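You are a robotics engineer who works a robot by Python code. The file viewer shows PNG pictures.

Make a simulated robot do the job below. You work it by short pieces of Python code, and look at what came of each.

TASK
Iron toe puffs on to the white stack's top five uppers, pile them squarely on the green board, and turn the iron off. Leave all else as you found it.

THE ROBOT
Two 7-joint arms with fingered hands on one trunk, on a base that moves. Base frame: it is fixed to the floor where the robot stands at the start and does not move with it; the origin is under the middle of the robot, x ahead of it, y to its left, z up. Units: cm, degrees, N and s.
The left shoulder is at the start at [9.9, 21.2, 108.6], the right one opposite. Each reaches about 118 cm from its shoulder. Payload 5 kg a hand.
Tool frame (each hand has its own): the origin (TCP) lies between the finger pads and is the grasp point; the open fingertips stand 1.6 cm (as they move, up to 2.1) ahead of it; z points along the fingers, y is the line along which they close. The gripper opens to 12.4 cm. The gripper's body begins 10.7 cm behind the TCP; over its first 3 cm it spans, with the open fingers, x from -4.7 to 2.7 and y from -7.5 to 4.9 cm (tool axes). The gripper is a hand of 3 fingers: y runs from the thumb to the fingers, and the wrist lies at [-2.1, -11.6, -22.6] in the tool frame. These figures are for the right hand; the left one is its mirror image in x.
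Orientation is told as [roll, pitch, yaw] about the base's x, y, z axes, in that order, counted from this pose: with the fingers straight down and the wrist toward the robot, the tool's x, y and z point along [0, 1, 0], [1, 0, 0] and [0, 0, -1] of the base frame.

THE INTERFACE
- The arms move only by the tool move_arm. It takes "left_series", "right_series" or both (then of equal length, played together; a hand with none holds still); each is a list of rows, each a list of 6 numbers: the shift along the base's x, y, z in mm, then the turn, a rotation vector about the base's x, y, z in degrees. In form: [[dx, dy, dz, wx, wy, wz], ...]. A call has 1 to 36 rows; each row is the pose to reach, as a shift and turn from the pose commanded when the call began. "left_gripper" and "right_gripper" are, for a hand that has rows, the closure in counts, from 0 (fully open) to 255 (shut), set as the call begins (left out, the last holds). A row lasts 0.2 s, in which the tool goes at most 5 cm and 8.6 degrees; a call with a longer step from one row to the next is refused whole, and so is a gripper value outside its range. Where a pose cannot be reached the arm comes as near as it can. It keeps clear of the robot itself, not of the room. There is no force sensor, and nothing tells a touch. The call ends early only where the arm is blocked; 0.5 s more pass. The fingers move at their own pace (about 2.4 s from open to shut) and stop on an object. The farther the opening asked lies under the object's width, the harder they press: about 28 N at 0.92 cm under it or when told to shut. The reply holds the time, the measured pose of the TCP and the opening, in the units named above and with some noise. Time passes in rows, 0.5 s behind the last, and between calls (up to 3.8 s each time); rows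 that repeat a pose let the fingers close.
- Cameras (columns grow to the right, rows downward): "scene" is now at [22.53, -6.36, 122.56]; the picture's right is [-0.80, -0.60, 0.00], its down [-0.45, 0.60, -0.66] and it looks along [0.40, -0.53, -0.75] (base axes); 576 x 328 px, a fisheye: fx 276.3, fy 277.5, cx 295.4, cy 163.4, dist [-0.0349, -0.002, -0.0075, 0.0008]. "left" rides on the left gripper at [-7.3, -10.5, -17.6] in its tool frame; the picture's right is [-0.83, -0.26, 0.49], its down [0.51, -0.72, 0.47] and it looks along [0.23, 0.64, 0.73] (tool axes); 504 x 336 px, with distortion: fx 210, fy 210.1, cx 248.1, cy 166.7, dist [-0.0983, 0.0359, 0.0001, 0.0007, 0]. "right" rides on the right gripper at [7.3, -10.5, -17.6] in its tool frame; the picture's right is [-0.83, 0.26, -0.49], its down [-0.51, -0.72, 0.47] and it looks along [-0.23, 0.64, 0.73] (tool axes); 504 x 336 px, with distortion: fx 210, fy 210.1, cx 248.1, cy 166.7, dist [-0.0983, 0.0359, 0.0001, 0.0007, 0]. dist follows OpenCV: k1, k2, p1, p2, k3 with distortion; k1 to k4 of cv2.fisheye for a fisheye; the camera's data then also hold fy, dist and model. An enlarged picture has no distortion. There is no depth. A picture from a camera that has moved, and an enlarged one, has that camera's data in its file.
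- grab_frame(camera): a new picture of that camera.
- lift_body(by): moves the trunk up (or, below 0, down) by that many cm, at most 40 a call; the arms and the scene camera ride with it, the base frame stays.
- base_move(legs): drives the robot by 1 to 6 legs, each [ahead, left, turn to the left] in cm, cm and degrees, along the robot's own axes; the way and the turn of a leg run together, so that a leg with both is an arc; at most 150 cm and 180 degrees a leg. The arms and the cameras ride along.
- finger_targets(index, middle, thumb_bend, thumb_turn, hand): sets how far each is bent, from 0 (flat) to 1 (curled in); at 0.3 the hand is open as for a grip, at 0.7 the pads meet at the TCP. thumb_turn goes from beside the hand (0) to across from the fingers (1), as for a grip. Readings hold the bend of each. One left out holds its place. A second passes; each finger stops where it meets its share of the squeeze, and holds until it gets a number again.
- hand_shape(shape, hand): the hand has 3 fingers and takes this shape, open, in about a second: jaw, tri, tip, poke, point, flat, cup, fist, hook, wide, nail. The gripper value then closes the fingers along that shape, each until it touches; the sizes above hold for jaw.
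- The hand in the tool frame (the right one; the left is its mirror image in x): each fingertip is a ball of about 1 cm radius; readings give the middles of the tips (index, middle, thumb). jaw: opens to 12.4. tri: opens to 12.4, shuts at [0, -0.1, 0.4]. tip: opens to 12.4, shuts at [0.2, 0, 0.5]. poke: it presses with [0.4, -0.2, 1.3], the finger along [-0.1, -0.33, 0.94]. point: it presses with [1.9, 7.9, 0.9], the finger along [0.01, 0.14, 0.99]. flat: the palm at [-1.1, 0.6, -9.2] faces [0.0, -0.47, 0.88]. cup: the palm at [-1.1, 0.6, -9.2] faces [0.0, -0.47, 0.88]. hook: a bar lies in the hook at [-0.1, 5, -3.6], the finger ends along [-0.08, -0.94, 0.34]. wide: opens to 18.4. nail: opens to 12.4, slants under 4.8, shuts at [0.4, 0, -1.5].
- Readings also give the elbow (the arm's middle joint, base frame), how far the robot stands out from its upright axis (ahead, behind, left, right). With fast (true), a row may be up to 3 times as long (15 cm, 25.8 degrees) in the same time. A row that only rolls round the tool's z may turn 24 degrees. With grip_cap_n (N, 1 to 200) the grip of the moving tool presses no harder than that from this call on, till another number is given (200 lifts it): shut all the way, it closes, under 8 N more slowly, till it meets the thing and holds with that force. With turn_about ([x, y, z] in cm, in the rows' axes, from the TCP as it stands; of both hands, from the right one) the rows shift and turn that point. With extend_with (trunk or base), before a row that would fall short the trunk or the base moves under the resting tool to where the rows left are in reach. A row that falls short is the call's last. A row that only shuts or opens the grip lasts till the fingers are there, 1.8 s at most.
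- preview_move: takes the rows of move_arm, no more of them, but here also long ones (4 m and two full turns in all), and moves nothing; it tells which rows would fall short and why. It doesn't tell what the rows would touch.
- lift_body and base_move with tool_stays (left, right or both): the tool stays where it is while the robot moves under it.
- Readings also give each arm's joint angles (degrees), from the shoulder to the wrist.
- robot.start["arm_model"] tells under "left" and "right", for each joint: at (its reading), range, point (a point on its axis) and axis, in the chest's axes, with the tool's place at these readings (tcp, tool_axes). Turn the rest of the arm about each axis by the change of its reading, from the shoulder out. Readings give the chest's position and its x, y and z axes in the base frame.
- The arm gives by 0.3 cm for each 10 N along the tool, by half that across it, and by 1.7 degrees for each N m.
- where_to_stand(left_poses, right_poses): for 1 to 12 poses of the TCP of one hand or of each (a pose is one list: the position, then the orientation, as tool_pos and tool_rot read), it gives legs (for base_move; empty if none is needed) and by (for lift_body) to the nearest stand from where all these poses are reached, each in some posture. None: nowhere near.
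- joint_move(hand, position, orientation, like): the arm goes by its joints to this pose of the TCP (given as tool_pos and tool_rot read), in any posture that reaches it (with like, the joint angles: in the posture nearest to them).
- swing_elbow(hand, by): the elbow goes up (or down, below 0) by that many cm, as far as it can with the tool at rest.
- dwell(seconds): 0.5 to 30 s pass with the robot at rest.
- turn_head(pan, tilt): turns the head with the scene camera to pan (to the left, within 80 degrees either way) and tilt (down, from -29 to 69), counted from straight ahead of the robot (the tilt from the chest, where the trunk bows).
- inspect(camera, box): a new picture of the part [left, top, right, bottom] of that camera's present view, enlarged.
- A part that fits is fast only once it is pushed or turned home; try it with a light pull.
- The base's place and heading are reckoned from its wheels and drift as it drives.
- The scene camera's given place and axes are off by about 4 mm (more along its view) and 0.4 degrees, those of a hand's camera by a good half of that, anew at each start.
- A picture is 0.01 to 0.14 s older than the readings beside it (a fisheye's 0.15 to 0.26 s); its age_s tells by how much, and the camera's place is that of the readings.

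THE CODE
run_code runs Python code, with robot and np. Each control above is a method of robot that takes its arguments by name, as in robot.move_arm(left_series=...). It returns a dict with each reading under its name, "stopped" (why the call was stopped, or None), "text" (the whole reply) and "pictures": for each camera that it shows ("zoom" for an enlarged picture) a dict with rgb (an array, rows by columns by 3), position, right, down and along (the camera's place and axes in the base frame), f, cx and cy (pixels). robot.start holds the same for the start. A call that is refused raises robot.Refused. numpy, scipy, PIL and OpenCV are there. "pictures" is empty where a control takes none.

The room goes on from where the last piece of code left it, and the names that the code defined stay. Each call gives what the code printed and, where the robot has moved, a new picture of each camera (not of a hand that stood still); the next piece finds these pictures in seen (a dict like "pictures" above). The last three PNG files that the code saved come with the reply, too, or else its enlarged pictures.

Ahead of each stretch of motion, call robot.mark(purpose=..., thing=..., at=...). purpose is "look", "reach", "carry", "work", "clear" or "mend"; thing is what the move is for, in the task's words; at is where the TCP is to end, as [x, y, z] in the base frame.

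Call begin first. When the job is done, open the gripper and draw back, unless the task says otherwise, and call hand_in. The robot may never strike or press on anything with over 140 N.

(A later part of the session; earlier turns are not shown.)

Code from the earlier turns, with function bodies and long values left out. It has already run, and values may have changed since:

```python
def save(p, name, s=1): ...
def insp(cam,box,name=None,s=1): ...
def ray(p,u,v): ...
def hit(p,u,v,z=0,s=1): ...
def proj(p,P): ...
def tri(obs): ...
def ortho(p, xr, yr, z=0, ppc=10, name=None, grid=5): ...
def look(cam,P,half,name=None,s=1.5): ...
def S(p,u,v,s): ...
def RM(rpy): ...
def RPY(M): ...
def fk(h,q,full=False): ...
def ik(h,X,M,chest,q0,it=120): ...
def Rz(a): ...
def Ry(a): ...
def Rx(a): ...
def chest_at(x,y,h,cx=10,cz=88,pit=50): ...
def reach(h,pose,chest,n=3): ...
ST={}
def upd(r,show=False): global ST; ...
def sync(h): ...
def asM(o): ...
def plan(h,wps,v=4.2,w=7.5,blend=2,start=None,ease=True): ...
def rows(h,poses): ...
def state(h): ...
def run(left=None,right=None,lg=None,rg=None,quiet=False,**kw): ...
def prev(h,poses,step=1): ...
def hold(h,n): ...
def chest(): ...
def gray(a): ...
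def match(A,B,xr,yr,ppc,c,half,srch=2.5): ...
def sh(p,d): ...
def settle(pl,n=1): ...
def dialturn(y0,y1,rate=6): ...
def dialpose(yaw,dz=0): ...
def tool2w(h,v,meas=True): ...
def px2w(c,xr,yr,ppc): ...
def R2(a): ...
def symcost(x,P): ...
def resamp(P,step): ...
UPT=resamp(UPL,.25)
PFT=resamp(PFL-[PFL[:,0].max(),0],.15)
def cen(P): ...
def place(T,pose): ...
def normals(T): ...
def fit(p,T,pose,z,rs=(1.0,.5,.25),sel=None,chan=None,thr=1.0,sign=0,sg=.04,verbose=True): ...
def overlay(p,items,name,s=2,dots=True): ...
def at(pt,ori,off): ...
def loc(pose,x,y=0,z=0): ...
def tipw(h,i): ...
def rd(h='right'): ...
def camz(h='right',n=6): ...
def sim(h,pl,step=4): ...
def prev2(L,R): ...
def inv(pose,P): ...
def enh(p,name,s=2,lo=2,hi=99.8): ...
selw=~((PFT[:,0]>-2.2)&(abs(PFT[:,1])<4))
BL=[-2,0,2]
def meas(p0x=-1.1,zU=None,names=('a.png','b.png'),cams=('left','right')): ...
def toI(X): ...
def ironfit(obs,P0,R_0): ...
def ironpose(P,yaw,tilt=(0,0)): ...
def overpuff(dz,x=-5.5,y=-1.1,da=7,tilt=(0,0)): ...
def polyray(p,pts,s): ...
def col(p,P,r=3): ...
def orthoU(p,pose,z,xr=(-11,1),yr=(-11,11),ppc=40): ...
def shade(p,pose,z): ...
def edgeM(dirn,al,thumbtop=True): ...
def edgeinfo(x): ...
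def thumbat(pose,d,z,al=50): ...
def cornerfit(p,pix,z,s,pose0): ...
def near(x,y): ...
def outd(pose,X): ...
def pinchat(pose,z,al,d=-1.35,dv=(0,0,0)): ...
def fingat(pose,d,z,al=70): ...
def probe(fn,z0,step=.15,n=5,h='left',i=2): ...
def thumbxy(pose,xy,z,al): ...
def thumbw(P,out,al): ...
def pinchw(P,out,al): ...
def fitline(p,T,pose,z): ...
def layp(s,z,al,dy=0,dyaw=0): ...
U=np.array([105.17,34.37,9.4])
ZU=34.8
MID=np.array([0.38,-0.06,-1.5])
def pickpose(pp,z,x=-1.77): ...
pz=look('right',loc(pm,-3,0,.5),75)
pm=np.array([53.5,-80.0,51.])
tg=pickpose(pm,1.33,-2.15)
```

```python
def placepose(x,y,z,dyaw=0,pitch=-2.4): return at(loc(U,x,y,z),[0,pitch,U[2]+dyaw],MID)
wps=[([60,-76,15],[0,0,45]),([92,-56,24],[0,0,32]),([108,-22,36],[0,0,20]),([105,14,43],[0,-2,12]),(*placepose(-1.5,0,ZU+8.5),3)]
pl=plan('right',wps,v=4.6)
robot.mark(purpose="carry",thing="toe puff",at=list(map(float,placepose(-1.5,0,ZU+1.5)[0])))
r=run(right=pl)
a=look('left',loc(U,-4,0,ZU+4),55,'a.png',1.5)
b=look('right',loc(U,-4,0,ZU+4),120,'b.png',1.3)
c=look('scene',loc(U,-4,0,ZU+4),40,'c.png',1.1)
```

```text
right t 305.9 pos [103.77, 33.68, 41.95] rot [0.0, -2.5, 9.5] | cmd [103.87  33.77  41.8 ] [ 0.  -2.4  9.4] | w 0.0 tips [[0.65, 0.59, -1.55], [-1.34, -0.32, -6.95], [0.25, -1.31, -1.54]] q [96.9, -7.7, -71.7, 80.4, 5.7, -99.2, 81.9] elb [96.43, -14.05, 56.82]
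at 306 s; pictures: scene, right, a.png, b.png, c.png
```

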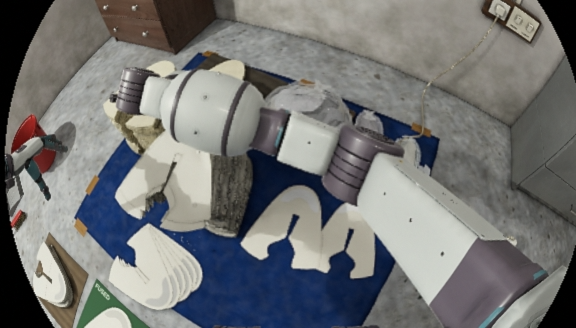

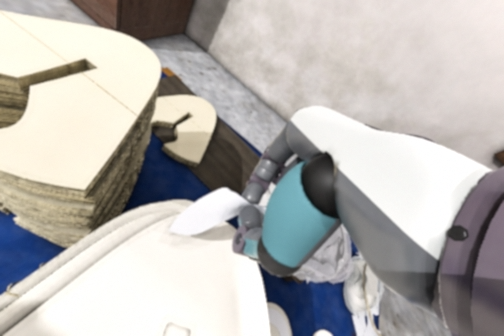

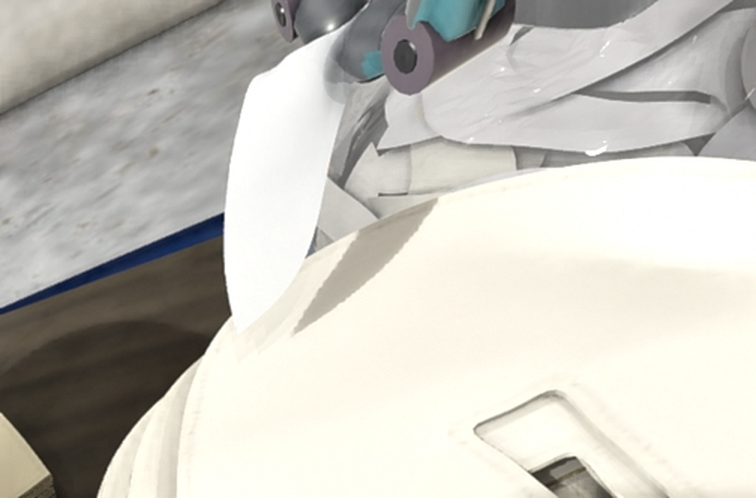

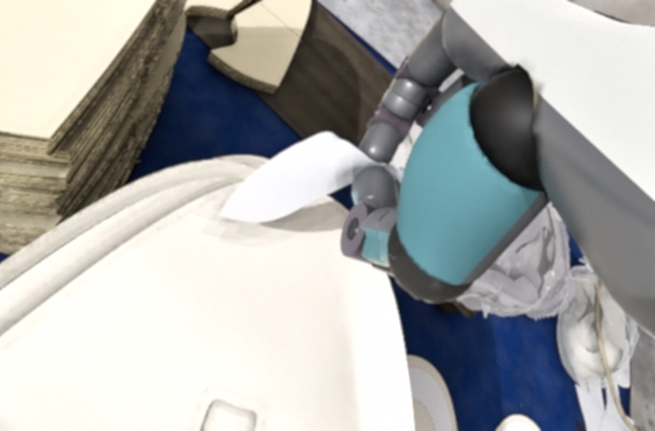

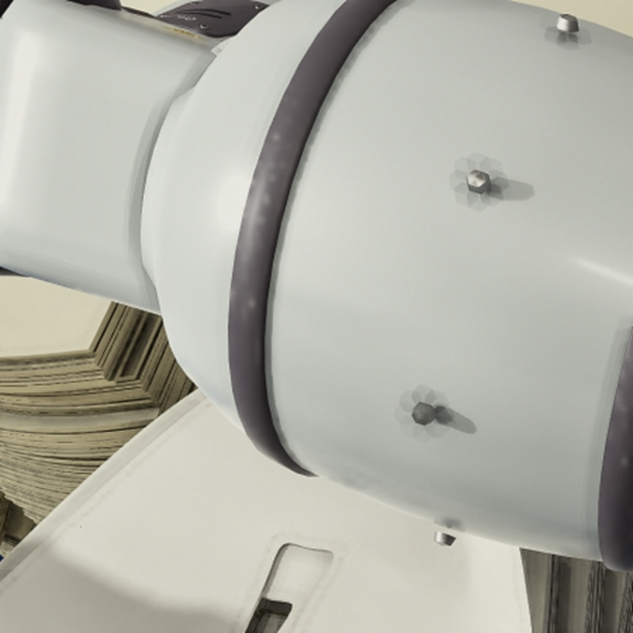

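```python
w=tri([S(a,240,330,1.5),S(b,221,215,1.3)]);print(w,inv(U,w[0][None]))
w=tri([S(a,252,78,1.5),S(b,328,133,1.3)]);print(w,inv(U,w[0][None]))
a2=look('left',loc(U,-3,-3,ZU+7),40,'a.png',1.6)
b2=look('right',loc(U,-3,-3,ZU+5),70,'b.png',1.3)
```

```text
(array([98.92, 38.87, 37.48]), [0.16476703158602687, 0.16476703158604517]) [[-5.43  5.46]]
(array([102.41,  37.35,  44.13]), [0.1317873617852347, 0.13178736178523254]) [[-2.24  3.39]]
at 306 s; pictures: a.png, b.png
```

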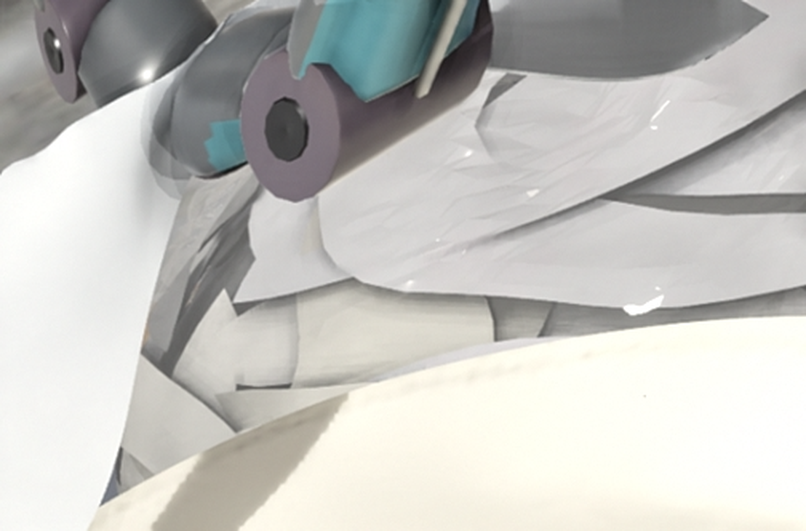

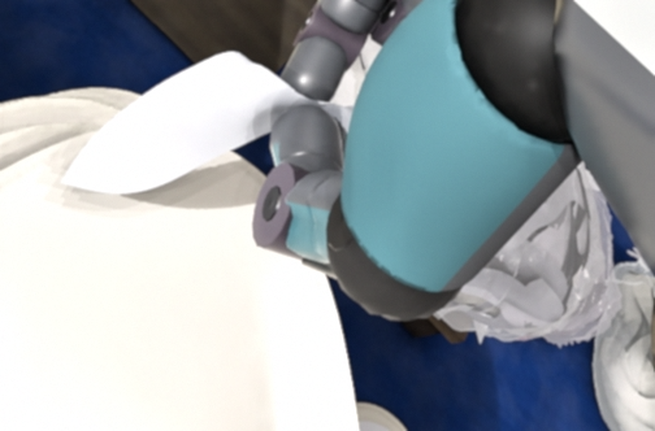

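```python
wps=[placepose(-2.8,1.9,ZU+6.0),placepose(-2.2,1.0,ZU+4.0),(*placepose(-1.5,0,ZU+1.5),.8)]
r=run(right=plan('right',wps,v=1.2,blend=1),quiet=True)
print(rd())
a=look('left',loc(U,-4,0,ZU+1),50,'a.png',1.5)
b=look('right',loc(U,-4,0,ZU+1),120,'b.png',1.3)
```

```text
tcp [103.7, 33.92, 34.94] cmdz 34.80 rot [0.2, -2.5, 9.5] | idx [104.11  34.64  36.52] th [102.3   33.93  36.42] | tips [0.65, 0.59, -1.55] [0.25, -1.31, -1.54] w 0.00
at 308 s; pictures: scene, right, a.png, b.png
```

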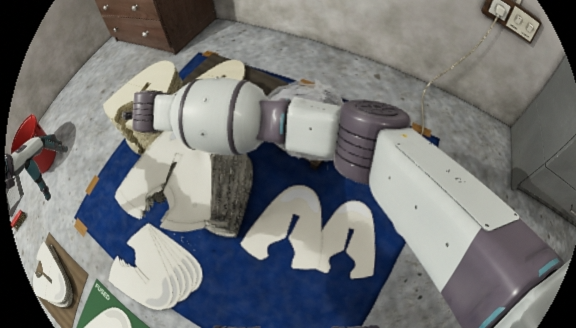

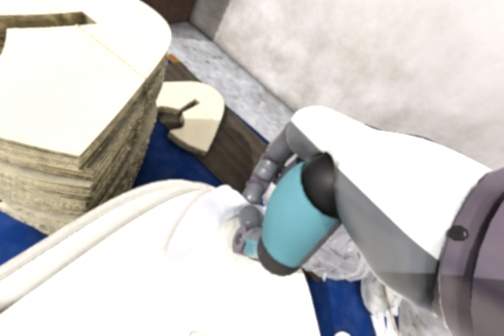

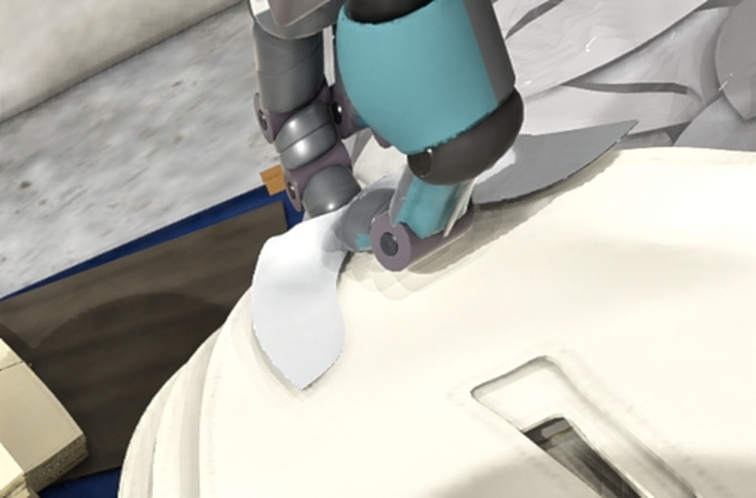

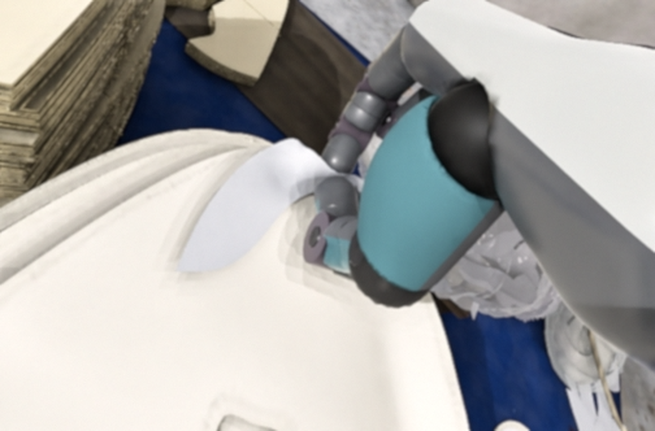

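```python
w=tri([S(a,303,390,1.5),S(b,180,271,1.3)]);print(w,inv(U,w[0][None]))
for z in (0.5,1,1.5,2,2.5): print(z,inv(U,hit(a,637,122,ZU+z,1.5)[None]))
uL=fit(a,UPT,U,ZU,rs=(.5,.3,.15),sel=(UPT[:,1]>-2));print(uL)
overlay(a,[(UPT,U,ZU),(PFT,np.r_[loc(U,-1)[:2],U[2]],ZU+.1)],'a.png',1.7)
```

```text
(array([95.87, 38.1 , 34.92]), [0.13448310480368264, 0.1344831048036882]) [[-8.57  5.2 ]]
0.5 [[-3.76 -8.71]]
1 [[-4.35 -8.27]]
1.5 [[-4.94 -7.82]]
2 [[-5.53 -7.37]]
2.5 [[-6.12 -6.92]]
fit [105.21  34.11   8.3 ] n 132 / 321 inl 103 med 0.028
[105.21  34.11   8.3 ]
at 308 s; pictures: a.png
```

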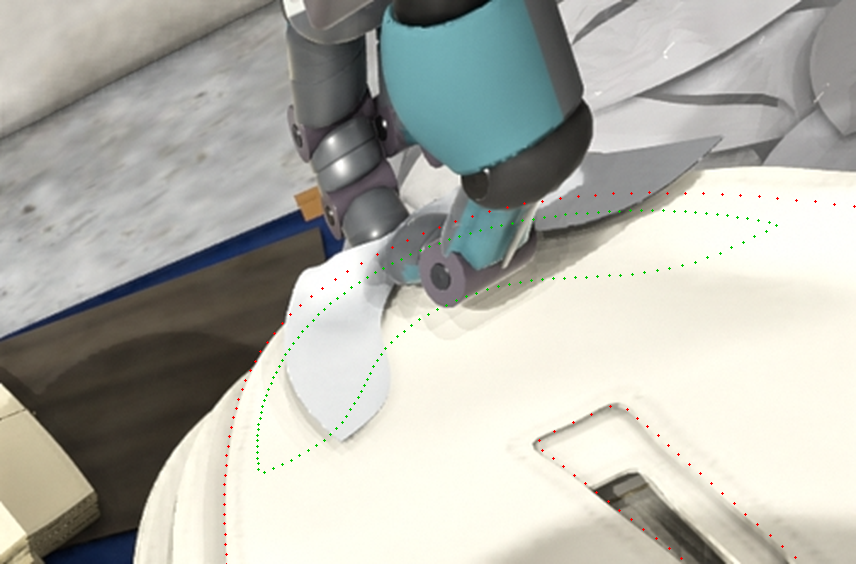

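```python
r=run(right=plan('right',[placepose(-1.5,0,ZU+1.7,-9),placepose(-1.5,0,ZU+1.4,-18)],v=1,w=4,blend=1),quiet=True)
print(rd())
a=look('left',loc(U,-4,0,ZU+1),50)
b=look('right',loc(U,-4,0,ZU+1),120,'b.png',1.3)
overlay(a,[(UPT,U,ZU),(PFT,np.r_[loc(U,-1)[:2],U[2]],ZU+.1)],'a.png',1.5)
```

```text
tcp [103.66, 33.75, 34.86] cmdz 34.70 rot [0.3, -2.2, -8.7] | idx [104.28  34.3   36.43] th [102.34  34.2   36.35] | tips [0.65, 0.59, -1.55] [0.25, -1.31, -1.54] w 0.00
at 310 s; pictures: scene, right, b.png, a.png
```

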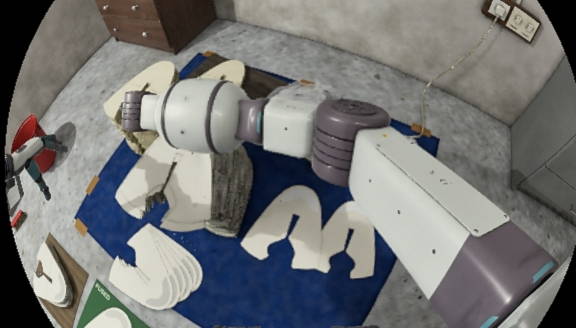

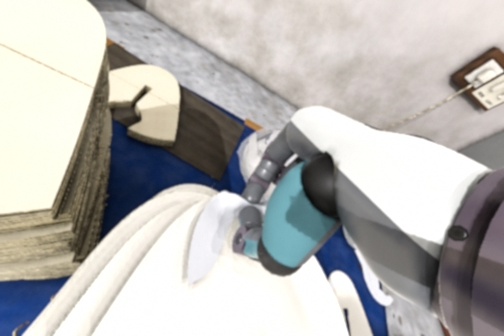

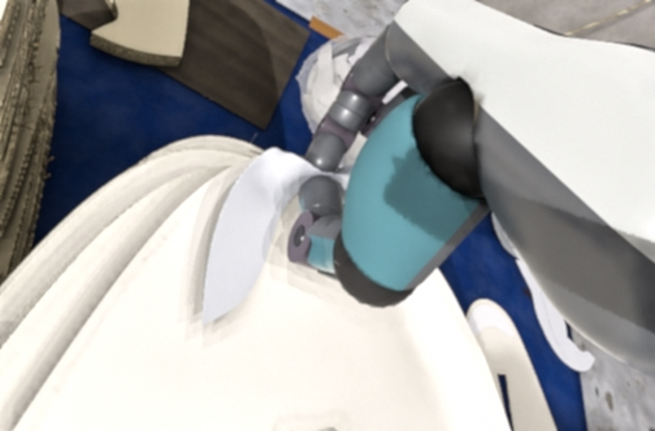

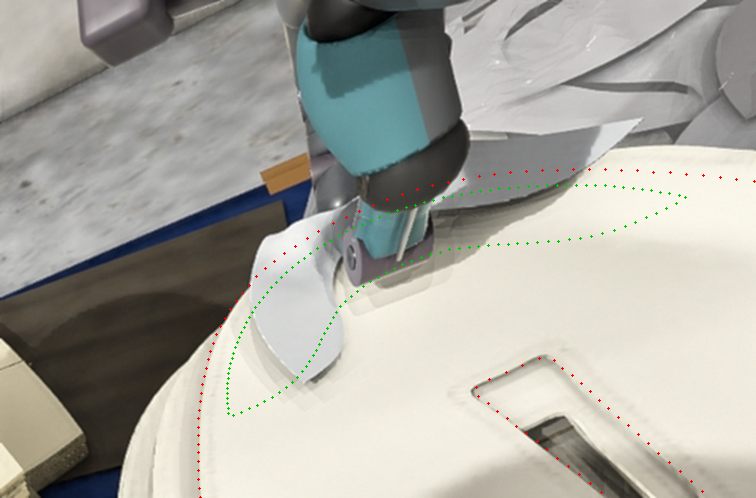

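```python
robot.mark(purpose="mend",thing="toe puff",at=list(map(float,placepose(-1.5,0,ZU+1.4,-18)[0])))
r=run(right=plan('right',[placepose(-2.5,0.3,ZU+4,-18),placepose(-4.5,0.6,ZU+7.3,-18)],v=1.8,blend=1),quiet=True)
print(rd())
a=look('left',loc(U,-5,0,ZU+4),55,'a.png',1.5)
b=look('right',loc(U,-6,0,ZU+4),120,'b.png',1.3)
```

```text
tcp [100.65, 33.93, 40.81] cmdz 40.60 rot [0.4, -2.5, -8.6] | idx [101.26  34.48  42.39] th [99.33 34.37 42.29] | tips [0.65, 0.59, -1.55] [0.25, -1.31, -1.54] w 0.00
at 311 s; pictures: scene, right, a.png, b.png
```

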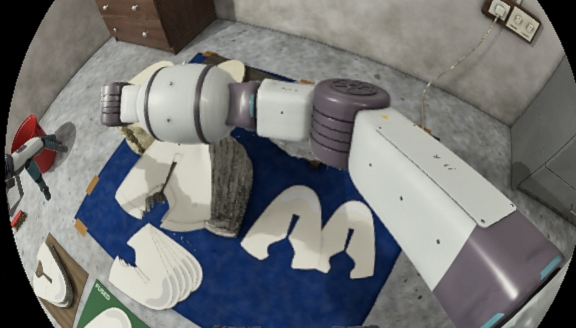

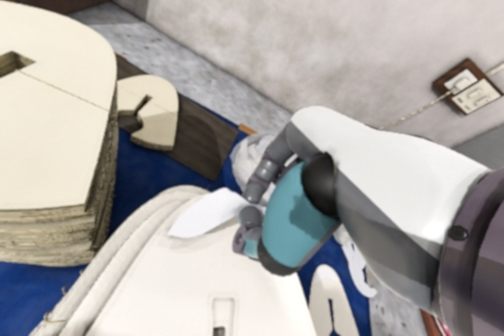

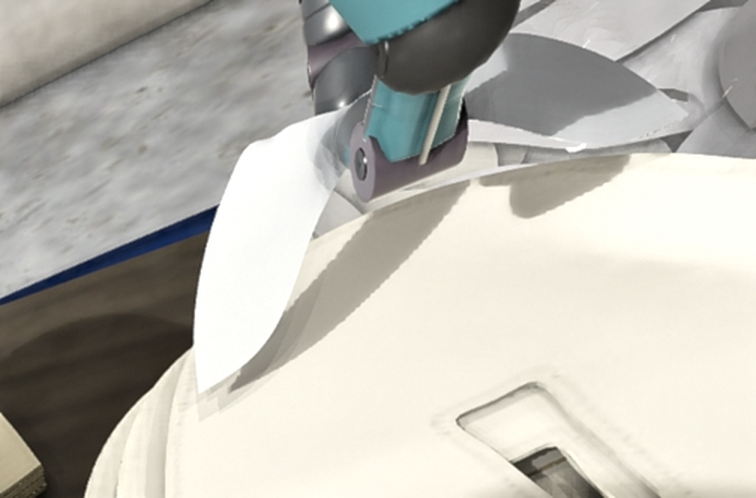

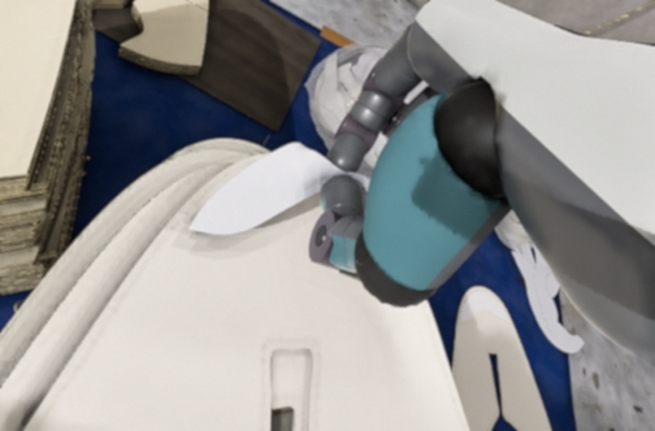

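```python
w=tri([S(a,198,395,1.5),S(b,190,229,1.3)]);l=inv(U,w[0][None])[0];print(w,l)
for z in (3,4,5,6): print(z,inv(U,hit(a,688,112,ZU+z,1.5)[None]))
dx,dy=np.array([-7.3,7.0])-l;h=w[0][2]-ZU;print(dx,dy,h)
if abs(dx)<2 and abs(dy)<2:
    wps=[placepose(-4.5+dx,0.6+dy,ZU+7.3-h-0.1,-18),placepose(-2.9,0.1,ZU+4.0,-18),(*placepose(-1.5,0,ZU+1.4,-18),.8)]
    r=run(right=plan('right',wps,v=1.1,blend=1),quiet=True)
    print(rd())
    a=look('left',loc(U,-4,0,ZU+1),50)
    b=look('right',loc(U,-4,0,ZU+1),120,'b.png',1.3)
    overlay(a,[(UPT,U,ZU),(PFT,np.r_[loc(U,-1)[:2],U[2]],ZU+.1)],'a.png',1.5)
```

```text
(array([97.61, 40.2 , 35.81]), [0.10352987821065592, 0.10352987821063163]) [-6.51  6.99]
3 [[-7.08 -7.65]]
4 [[-8.25 -6.71]]
5 [[-9.42 -5.77]]
6 [[-10.58  -4.84]]
-0.7888312974325 0.012687419873873118 1.014816001389633
tcp [103.67, 33.91, 34.84] cmdz 34.70 rot [0.3, -2.3, -8.6] | idx [104.29  34.47  36.42] th [102.35  34.35  36.33] | tips [0.65, 0.59, -1.55] [0.25, -1.31, -1.54] w 0.00
at 314 s; pictures: scene, right, b.png, a.png
```

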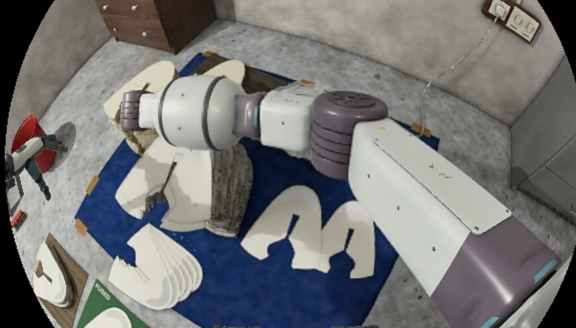

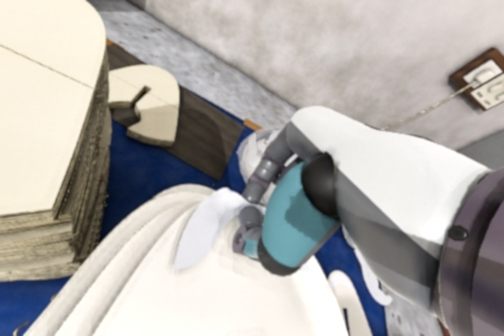

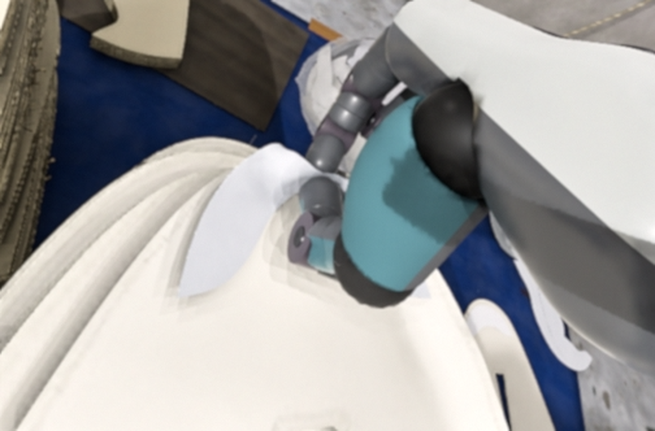

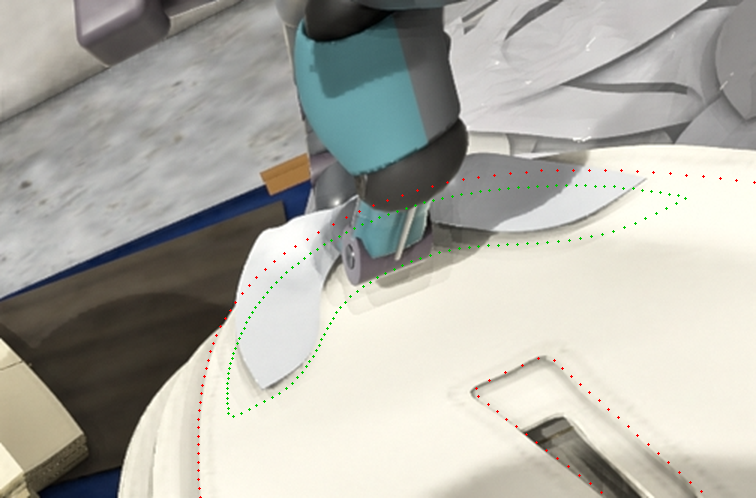

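```python
robot.mark(purpose="clear",thing="toe puff",at=list(map(float,placepose(-3,0,ZU+6,0)[0])))
r=run(right=[placepose(-1.5,0,ZU+1.25,-18)]*3,rg=160,quiet=True)
r=run(right=plan('right',[placepose(-1.7,0,ZU+3.5,-16),placepose(-3,0,ZU+6.5,-8)],v=1.5,blend=1),quiet=True)
print(rd())
a=look('left',loc(U,-4,0,ZU+1),45)
b=look('right',loc(U,-4,0,ZU+1),90)
overlay(a,[(UPT,U,ZU),(PFT,np.r_[loc(U,-1)[:2],U[2]],ZU+.1)],'a.png',1.6)
overlay(b,[(UPT,U,ZU),(PFT,np.r_[loc(U,-1)[:2],U[2]],ZU+.1)],'b.png',1.6)
```

```text
tcp [102.25, 33.44, 40.0] cmdz 39.80 rot [0.0, -2.6, 1.7] | idx [105.49  33.88  41.7 ] th [98.75 33.52 41.57] | tips [0.34, 3.33, -1.55] [0.18, -3.42, -1.73] w 4.60
at 316 s; pictures: scene, right, a.png, b.png
```

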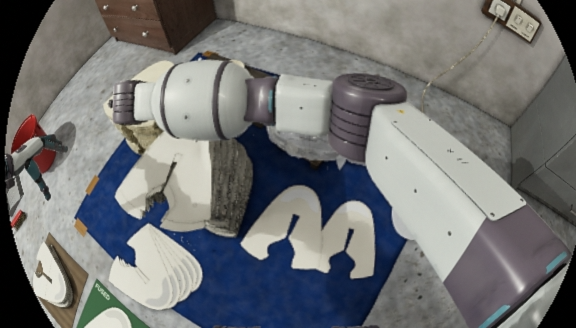

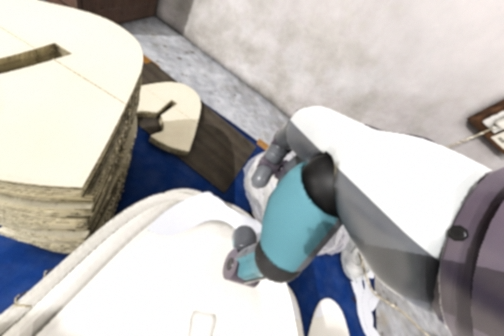

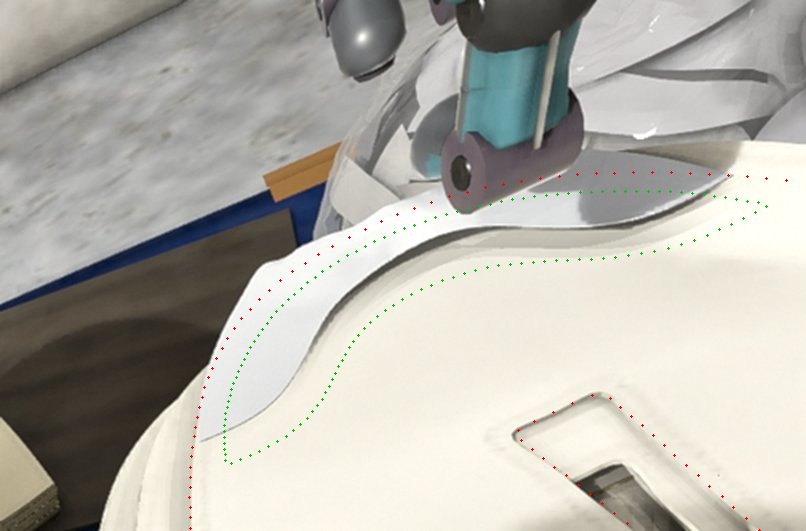

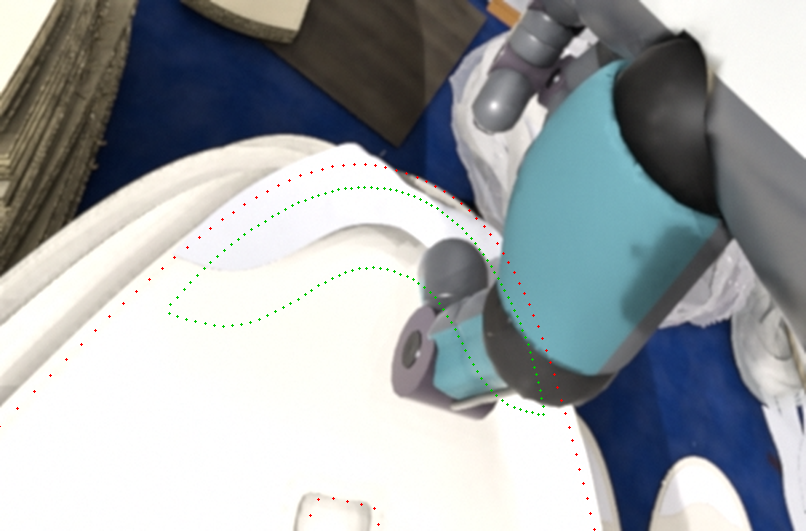

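```python
for pa,pb in [((262,265),(352,145)),((200,441),(174,258))]:
    w=tri([S(a,*pa,1.6),S(b,*pb,1.6)]);print(w,inv(U,w[0][None]),w[0][2]-ZU)
a2=look('left',loc(U,-1.5,0,ZU+1),20,'a.png',1.6)
b2=look('right',loc(U,-1.5,0,ZU+1),35,'b.png',1.5)
```

```text
(array([104.12,  37.56,  35.98]), [0.21563493075837364, 0.21563493075836832]) [[-0.51  3.31]] 1.1797597785908565
(array([97.33, 41.18, 35.08]), [0.11394970461795548, 0.11394970461795159]) [[-6.62  8.  ]] 0.28442575064246256
at 316 s; pictures: a.png, b.png
```

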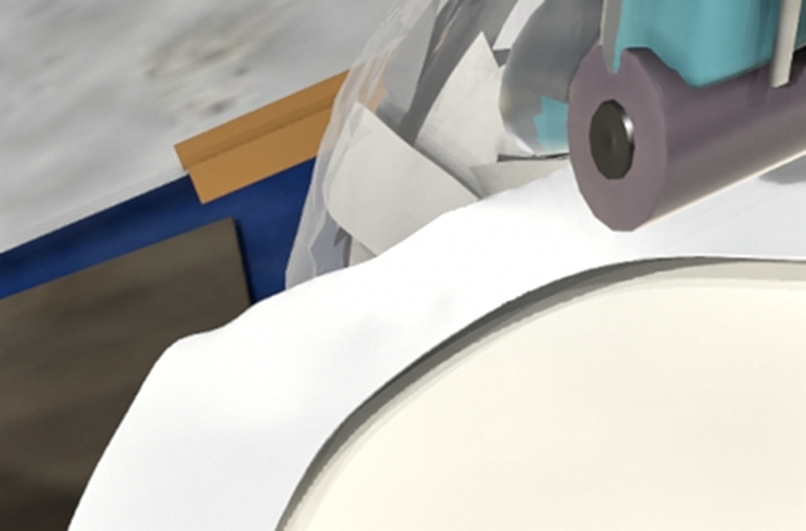

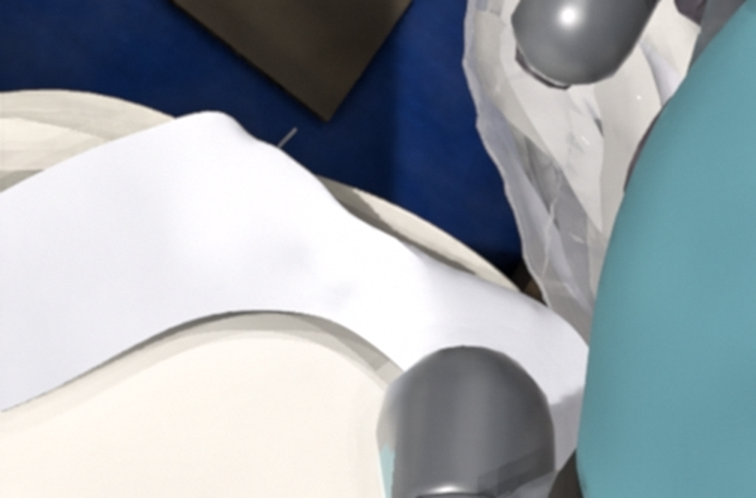

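```python
IDX=np.array([-0.1,4.12,-0.2]);TH=np.array([0,-4.2,-0.42])
def idxpose(x,y,z,dyaw=0,pitch=8): return at(loc(U,x,y,ZU+z),[0,pitch,U[2]+dyaw],IDX)
robot.mark(purpose="work",thing="toe puff",at=list(map(float,idxpose(-2.8,0,1.0)[0])))
r=run(right=plan('right',[idxpose(-0.8,0.2,3.6),(*idxpose(-0.8,0.2,2.3),.8)],v=1.6,blend=1),rg=125,quiet=True)
print(rd(),inv(U,tipw('right',0)[None]))
r=run(right=plan('right',[idxpose(-1.1,0.2,1.75),idxpose(-1.9,0.15,1.25),idxpose(-2.7,0.1,1.0)],v=.35,blend=1),quiet=True)
print(rd(),inv(U,tipw('right',0)[None]))
a=look('left',loc(U,-4,0,ZU+1),45)
b=look('right',loc(U,-4,0,ZU+1),90)
overlay(a,[(UPT,U,ZU),(PFT,np.r_[loc(U,-1)[:2],U[2]],ZU+.1)],'a.png',1.6)
overlay(b,[(UPT,U,ZU),(PFT,np.r_[loc(U,-1)[:2],U[2]],ZU+.1)],'b.png',1.6)
```

```text
tcp [100.27, 33.88, 37.4] cmdz 37.48 rot [0.3, 7.8, 9.3] | idx [104.28  34.59  37.04] th [96.07 33.3  38.38] | tips [0.05, 4.08, -0.2] [0.11, -4.33, -0.4] w 6.33 [[-0.84  0.36]]
tcp [98.42, 33.47, 36.16] cmdz 36.18 rot [0.2, 7.8, 9.3] | idx [102.43  34.18  35.8 ] th [94.22 32.89 37.14] | tips [0.05, 4.08, -0.2] [0.11, -4.33, -0.4] w 6.31 [[-2.74  0.26]]
at 320 s; pictures: scene, right, a.png, b.png
```

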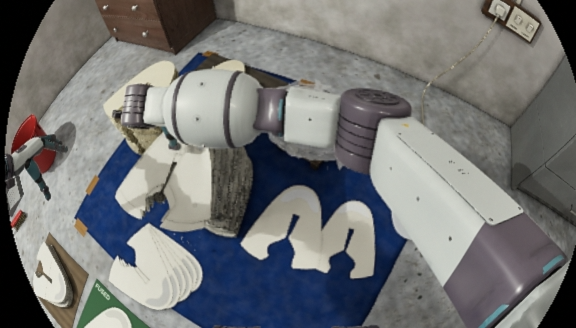

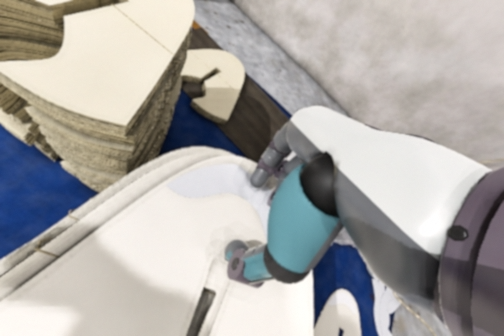

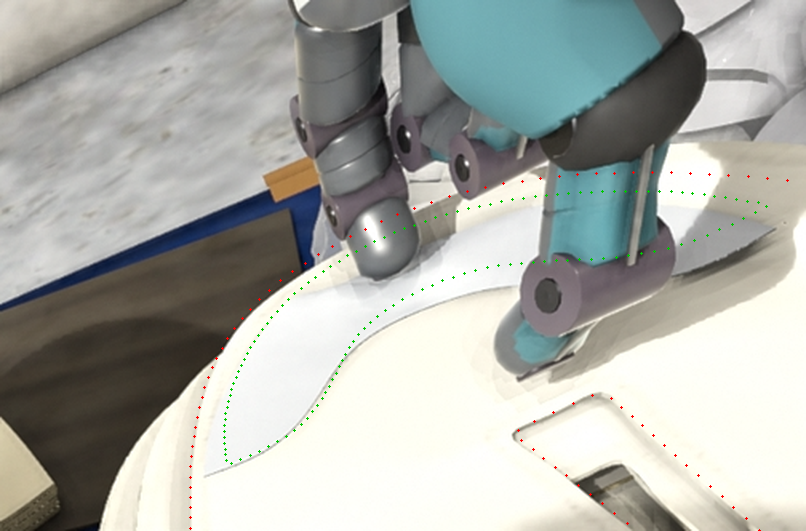

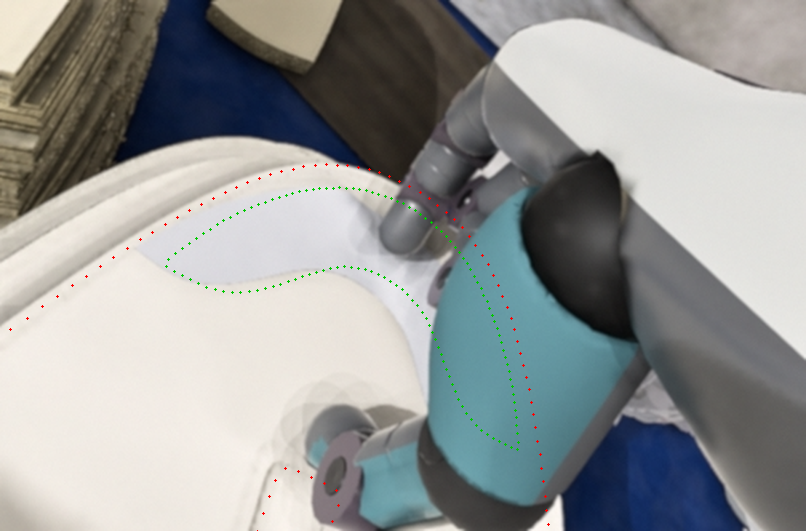

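```python
r=run(right=plan('right',[idxpose(-2.7,0.1,2.5),idxpose(-1,-0.5,6)],v=1.5,blend=1),quiet=True)
a=look('left',loc(U,-4,0,ZU+1),45)
b=look('right',loc(U,-4,0,ZU+1),70)
overlay(a,[(UPT,U,ZU),(PFT,np.r_[loc(U,-1)[:2],U[2]],ZU+.1)],'a.png',1.6)
overlay(b,[(UPT,U,ZU),(PFT,np.r_[loc(U,-1)[:2],U[2]],ZU+.1)],'b.png',1.6)
b2=look('right',loc(U,-2.5,0,ZU+.5),28,'c.png',1.5)
```

```text
at 321 s; pictures: scene, right, a.png, b.png, c.png
```

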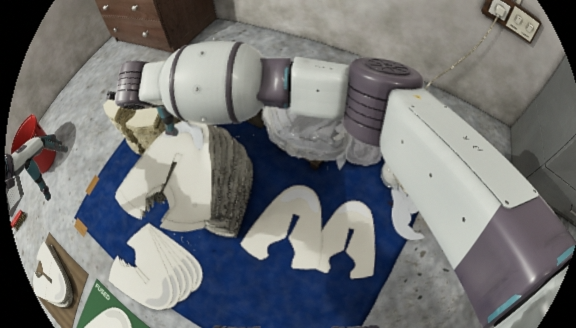

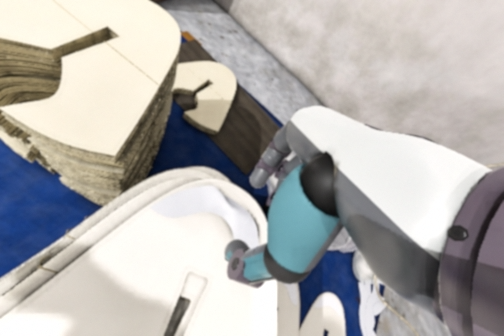

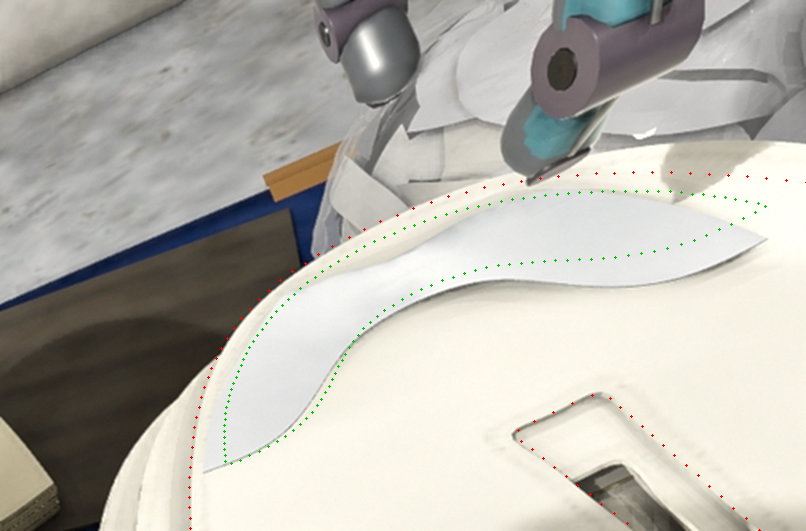

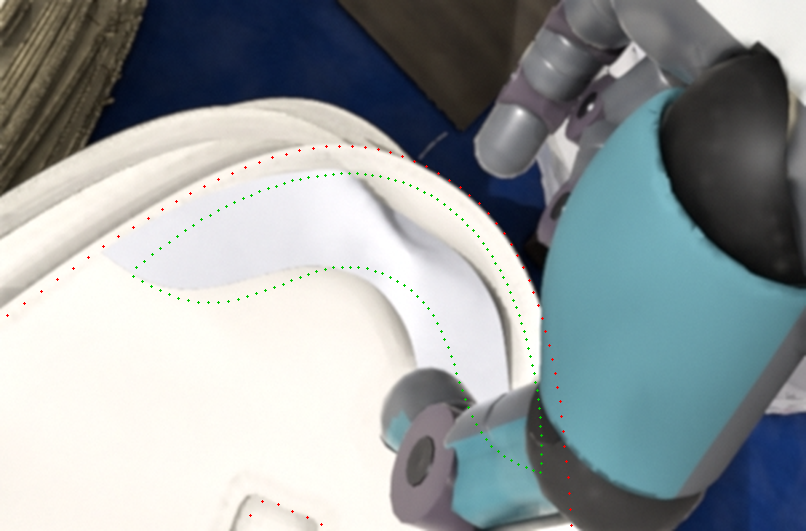

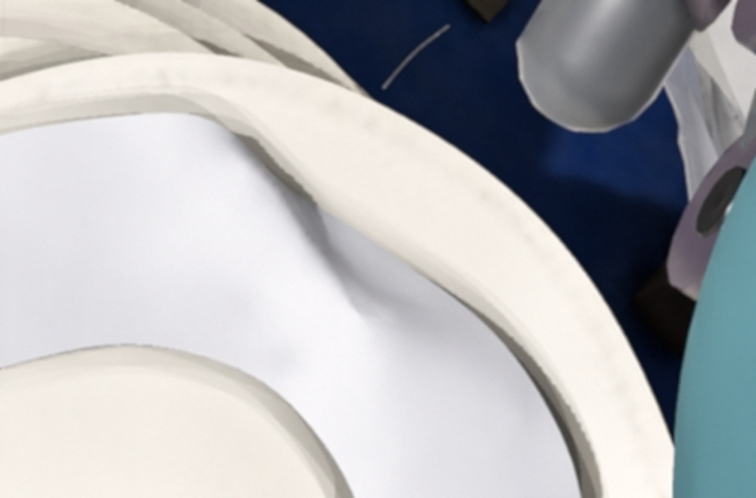

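```python
uL=fit(a,UPT,U,ZU,rs=(.5,.3,.15),sel=(UPT[:,1]>-2))
bb=look('right',loc(U,-7,2,ZU),110)
uR=fit(bb,UPT,U,ZU,rs=(.5,.3,.15),sel=(UPT[:,1]>-3))
l=hit(a,203,472,ZU+.1,1.6);r_=hit(a,767,239,ZU+.5,1.6);print(inv(U,l[None]),inv(U,r_[None]))
w=tri([S(a,203,472,1.6),S(b,103,252,1.6)]);print(inv(U,w[0][None]),w[0][2]-ZU,w[1])
p0=np.r_[loc(U,-1.6,0)[:2],U[2]-7]
pa=fit(a,PFT,p0,ZU+.2,rs=(1.0,.6,.3,.15),chan=BL,thr=.5,sel=selw,sign=-1)
pb=fit(bb,PFT,p0,ZU+.2,rs=(1.0,.6,.3,.15),chan=BL,thr=.5,sel=selw,sign=-1)
for u_,p_ in ((uL,pa),(uR,pb)): print(inv(u_,p_[None]),p_[2]-u_[2],'| U',inv(U,p_[None]),p_[2]-U[2])
overlay(a,[(UPT,uL,ZU),(PFT,pa,ZU+.2)],'a.png',1.6)
overlay(bb,[(UPT,uR,ZU),(PFT,pb,ZU+.2)],'b.png',1.6)
```

```text
fit [105.04  34.28   8.99] n 121 / 321 inl 103 med 0.013
fit [105.1   34.64   9.24] n 161 / 330 inl 149 med 0.011
[[-7.98  8.36]] [[-9.89 -6.52]]
[[-8.07  8.53]] 0.2566656160659022 [0.13446187640936877, 0.13446187640936721]
fit [103.48  34.18   3.96] n 191 / 210 inl 152 med 0.027
fit [103.57  34.52   4.1 ] n 183 / 210 inl 119 med 0.016
[[-1.56  0.14]] -5.034213183413736 | U [[-1.7   0.09]] -5.443323227681014
[[-1.52  0.13]] -5.145090832785746 | U [[-1.55  0.41]] -5.304371425436383
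at 321 s; pictures: a.png, b.png
```

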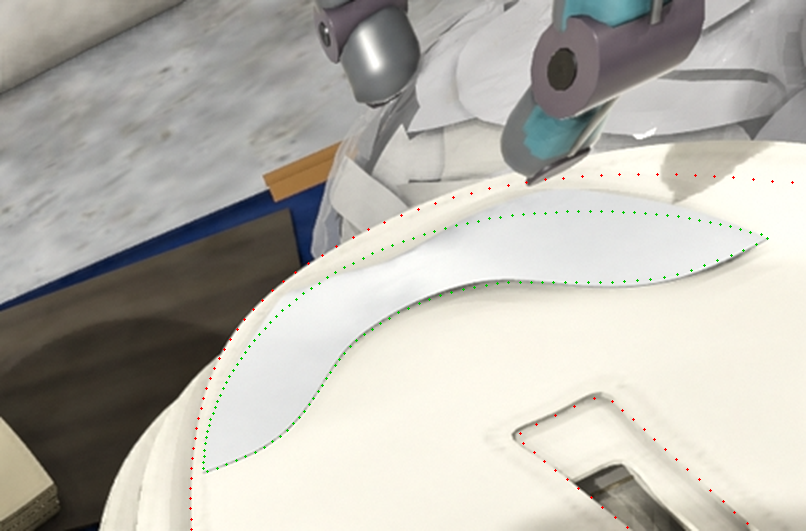

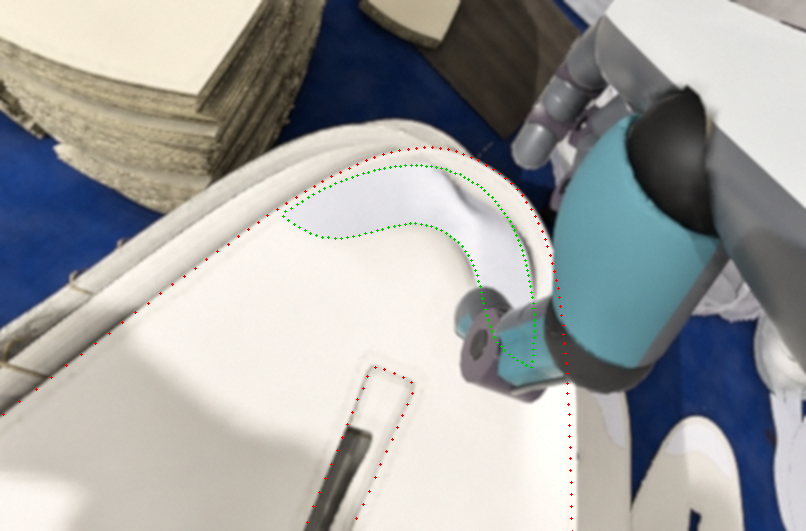

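```python
U=np.array([105.1,34.55,9.2])
c0=np.array([-5.1,-3.2]);d=np.array([0.9,-0.45])
robot.mark(purpose="work",thing="toe puff",at=list(map(float,idxpose(*(c0+d),1.08)[0])))
r=run(right=plan('right',[idxpose(*c0,2.6),(*idxpose(*c0,1.08),.5)],v=2,blend=1)+[idxpose(*(c0+d*k),1.05) for k in (.33,.66,1,1)]+plan('right',[idxpose(*(c0+d),2.2),idxpose(-1,-0.5,6)],v=1.5,blend=1,start=idxpose(*(c0+d),1.05)),quiet=True)
def measure(p0,zp=.2):
    a=look('left',loc(U,-4,0,ZU+1),45);bb=look('right',loc(U,-7,2,ZU),110)
    uL=fit(a,UPT,U,ZU,rs=(.5,.3,.15),sel=(UPT[:,1]>-2),verbose=False);uR=fit(bb,UPT,U,ZU,rs=(.5,.3,.15),sel=(UPT[:,1]>-3),verbose=False)
    p0=np.r_[loc(U,p0[0],p0[1])[:2],U[2]+p0[2]]
    pa=fit(a,PFT,p0,ZU+zp,rs=(1.0,.6,.3,.15),chan=BL,thr=.5,sel=selw,sign=-1)
    pb=fit(bb,PFT,p0,ZU+zp,rs=(1.0,.6,.3,.15),chan=BL,thr=.5,sel=selw,sign=-1)
    for u_,p_ in ((uL,pa),(uR,pb)): print('upper',u_,'puff',inv(u_,p_[None]),round(p_[2]-u_[2],1),'| U',inv(U,p_[None]),round(p_[2]-U[2],1))
    overlay(a,[(UPT,uL,ZU),(PFT,pa,ZU+zp)],'a.png',1.6);overlay(bb,[(UPT,uR,ZU),(PFT,pb,ZU+zp)],'b.png',1.6)
    return a,bb
a,b=measure((-1.1,0,-1))
```

```text
fit [103.67  34.18   3.72] n 187 / 210 inl 151 med 0.029
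fit [104.01  34.57   3.83] n 186 / 210 inl 134 med 0.022
upper [105.07  34.26   8.89] puff [[-1.4   0.14]] -5.2 | U [[-1.47 -0.13]] -5.5
upper [105.44  34.62   9.11] puff [[-1.42  0.17]] -5.3 | U [[-1.07  0.19]] -5.4
at 325 s; pictures: scene, a.png, b.png
```

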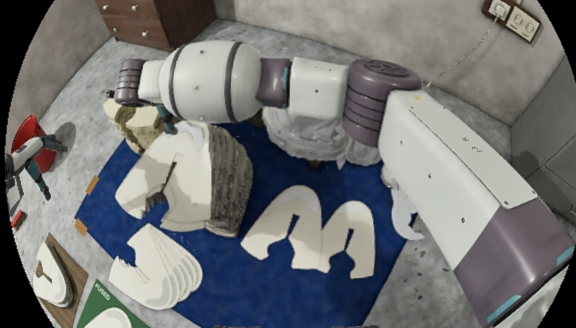

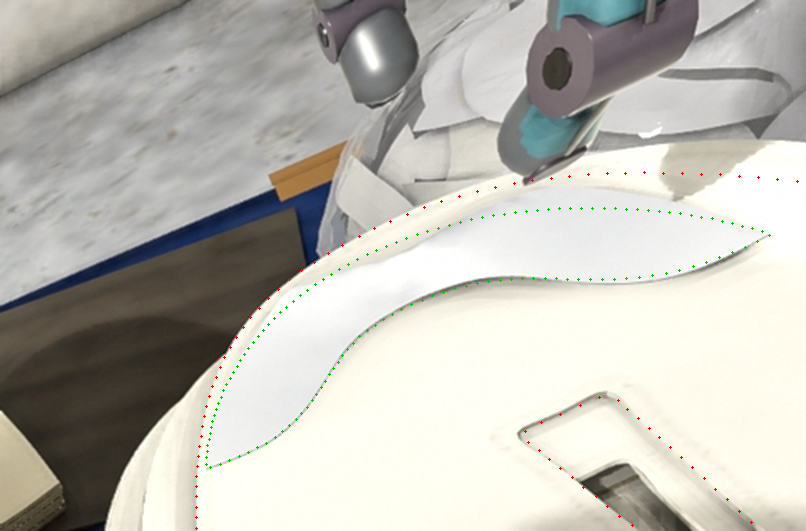

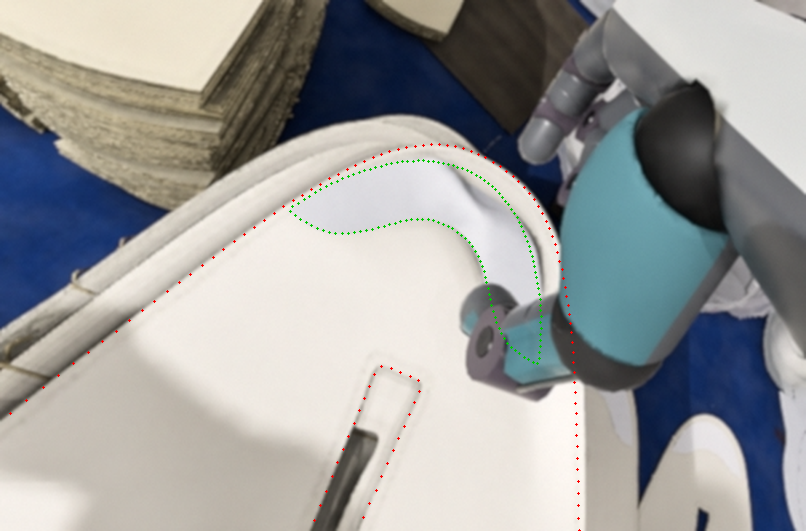

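```python
U=np.array([105.3,34.5,9.1])
def thpose(x,y,z,dyaw=0,pitch=-8): return at(loc(U,x,y,ZU+z),[0,pitch,U[2]+dyaw],TH)
c0=np.array([-5.2,-2.9]);d=np.array([0.85,-0.5])
robot.mark(purpose="work",thing="toe puff",at=list(map(float,thpose(*(c0+d),.9,-15)[0])))
r=run(right=plan('right',[thpose(*c0,2.6,-15),(*thpose(*c0,.9,-15),.5)],v=2.5,blend=1),quiet=True)
print(rd(),inv(U,tipw('right',2)[None]))
r=run(right=[thpose(*(c0+d*k),.88,-15) for k in (.25,.5,.75,1)],quiet=True)
print(rd(),inv(U,tipw('right',2)[None]))
a,b=measure((-1.1,0,-2))
```

```text
tcp [104.8, 30.42, 36.07] cmdz 35.87 rot [-0.1, -7.9, -5.8] | idx [108.81  29.97  36.93] th [100.52  30.83  35.8 ] | tips [-0.04, 4.11, -0.3] [-0.03, -4.3, -0.32] w 6.28 [[-5.31 -2.87]]
tcp [105.62, 30.01, 35.99] cmdz 35.85 rot [0.0, -7.6, -5.8] | idx [109.63  29.56  36.83] th [101.41  30.53  35.81] | tips [-0.04, 4.11, -0.3] [0.09, -4.23, -0.38] w 6.32 [[-4.47 -3.31]]
fit [104.46  34.     3.45] n 201 / 210 inl 98 med 0.086
fit [104.51  34.61   3.31] n 209 / 210 inl 133 med 0.053
upper [105.55  33.87   7.63] puff [[-1.07  0.27]] -4.2 | U [[-0.91 -0.36]] -5.7
upper [105.29  33.91   4.56] puff [[-0.73  0.76]] -1.2 | U [[-0.77  0.23]] -5.8
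at 328 s; pictures: scene, right, a.png, b.png
```

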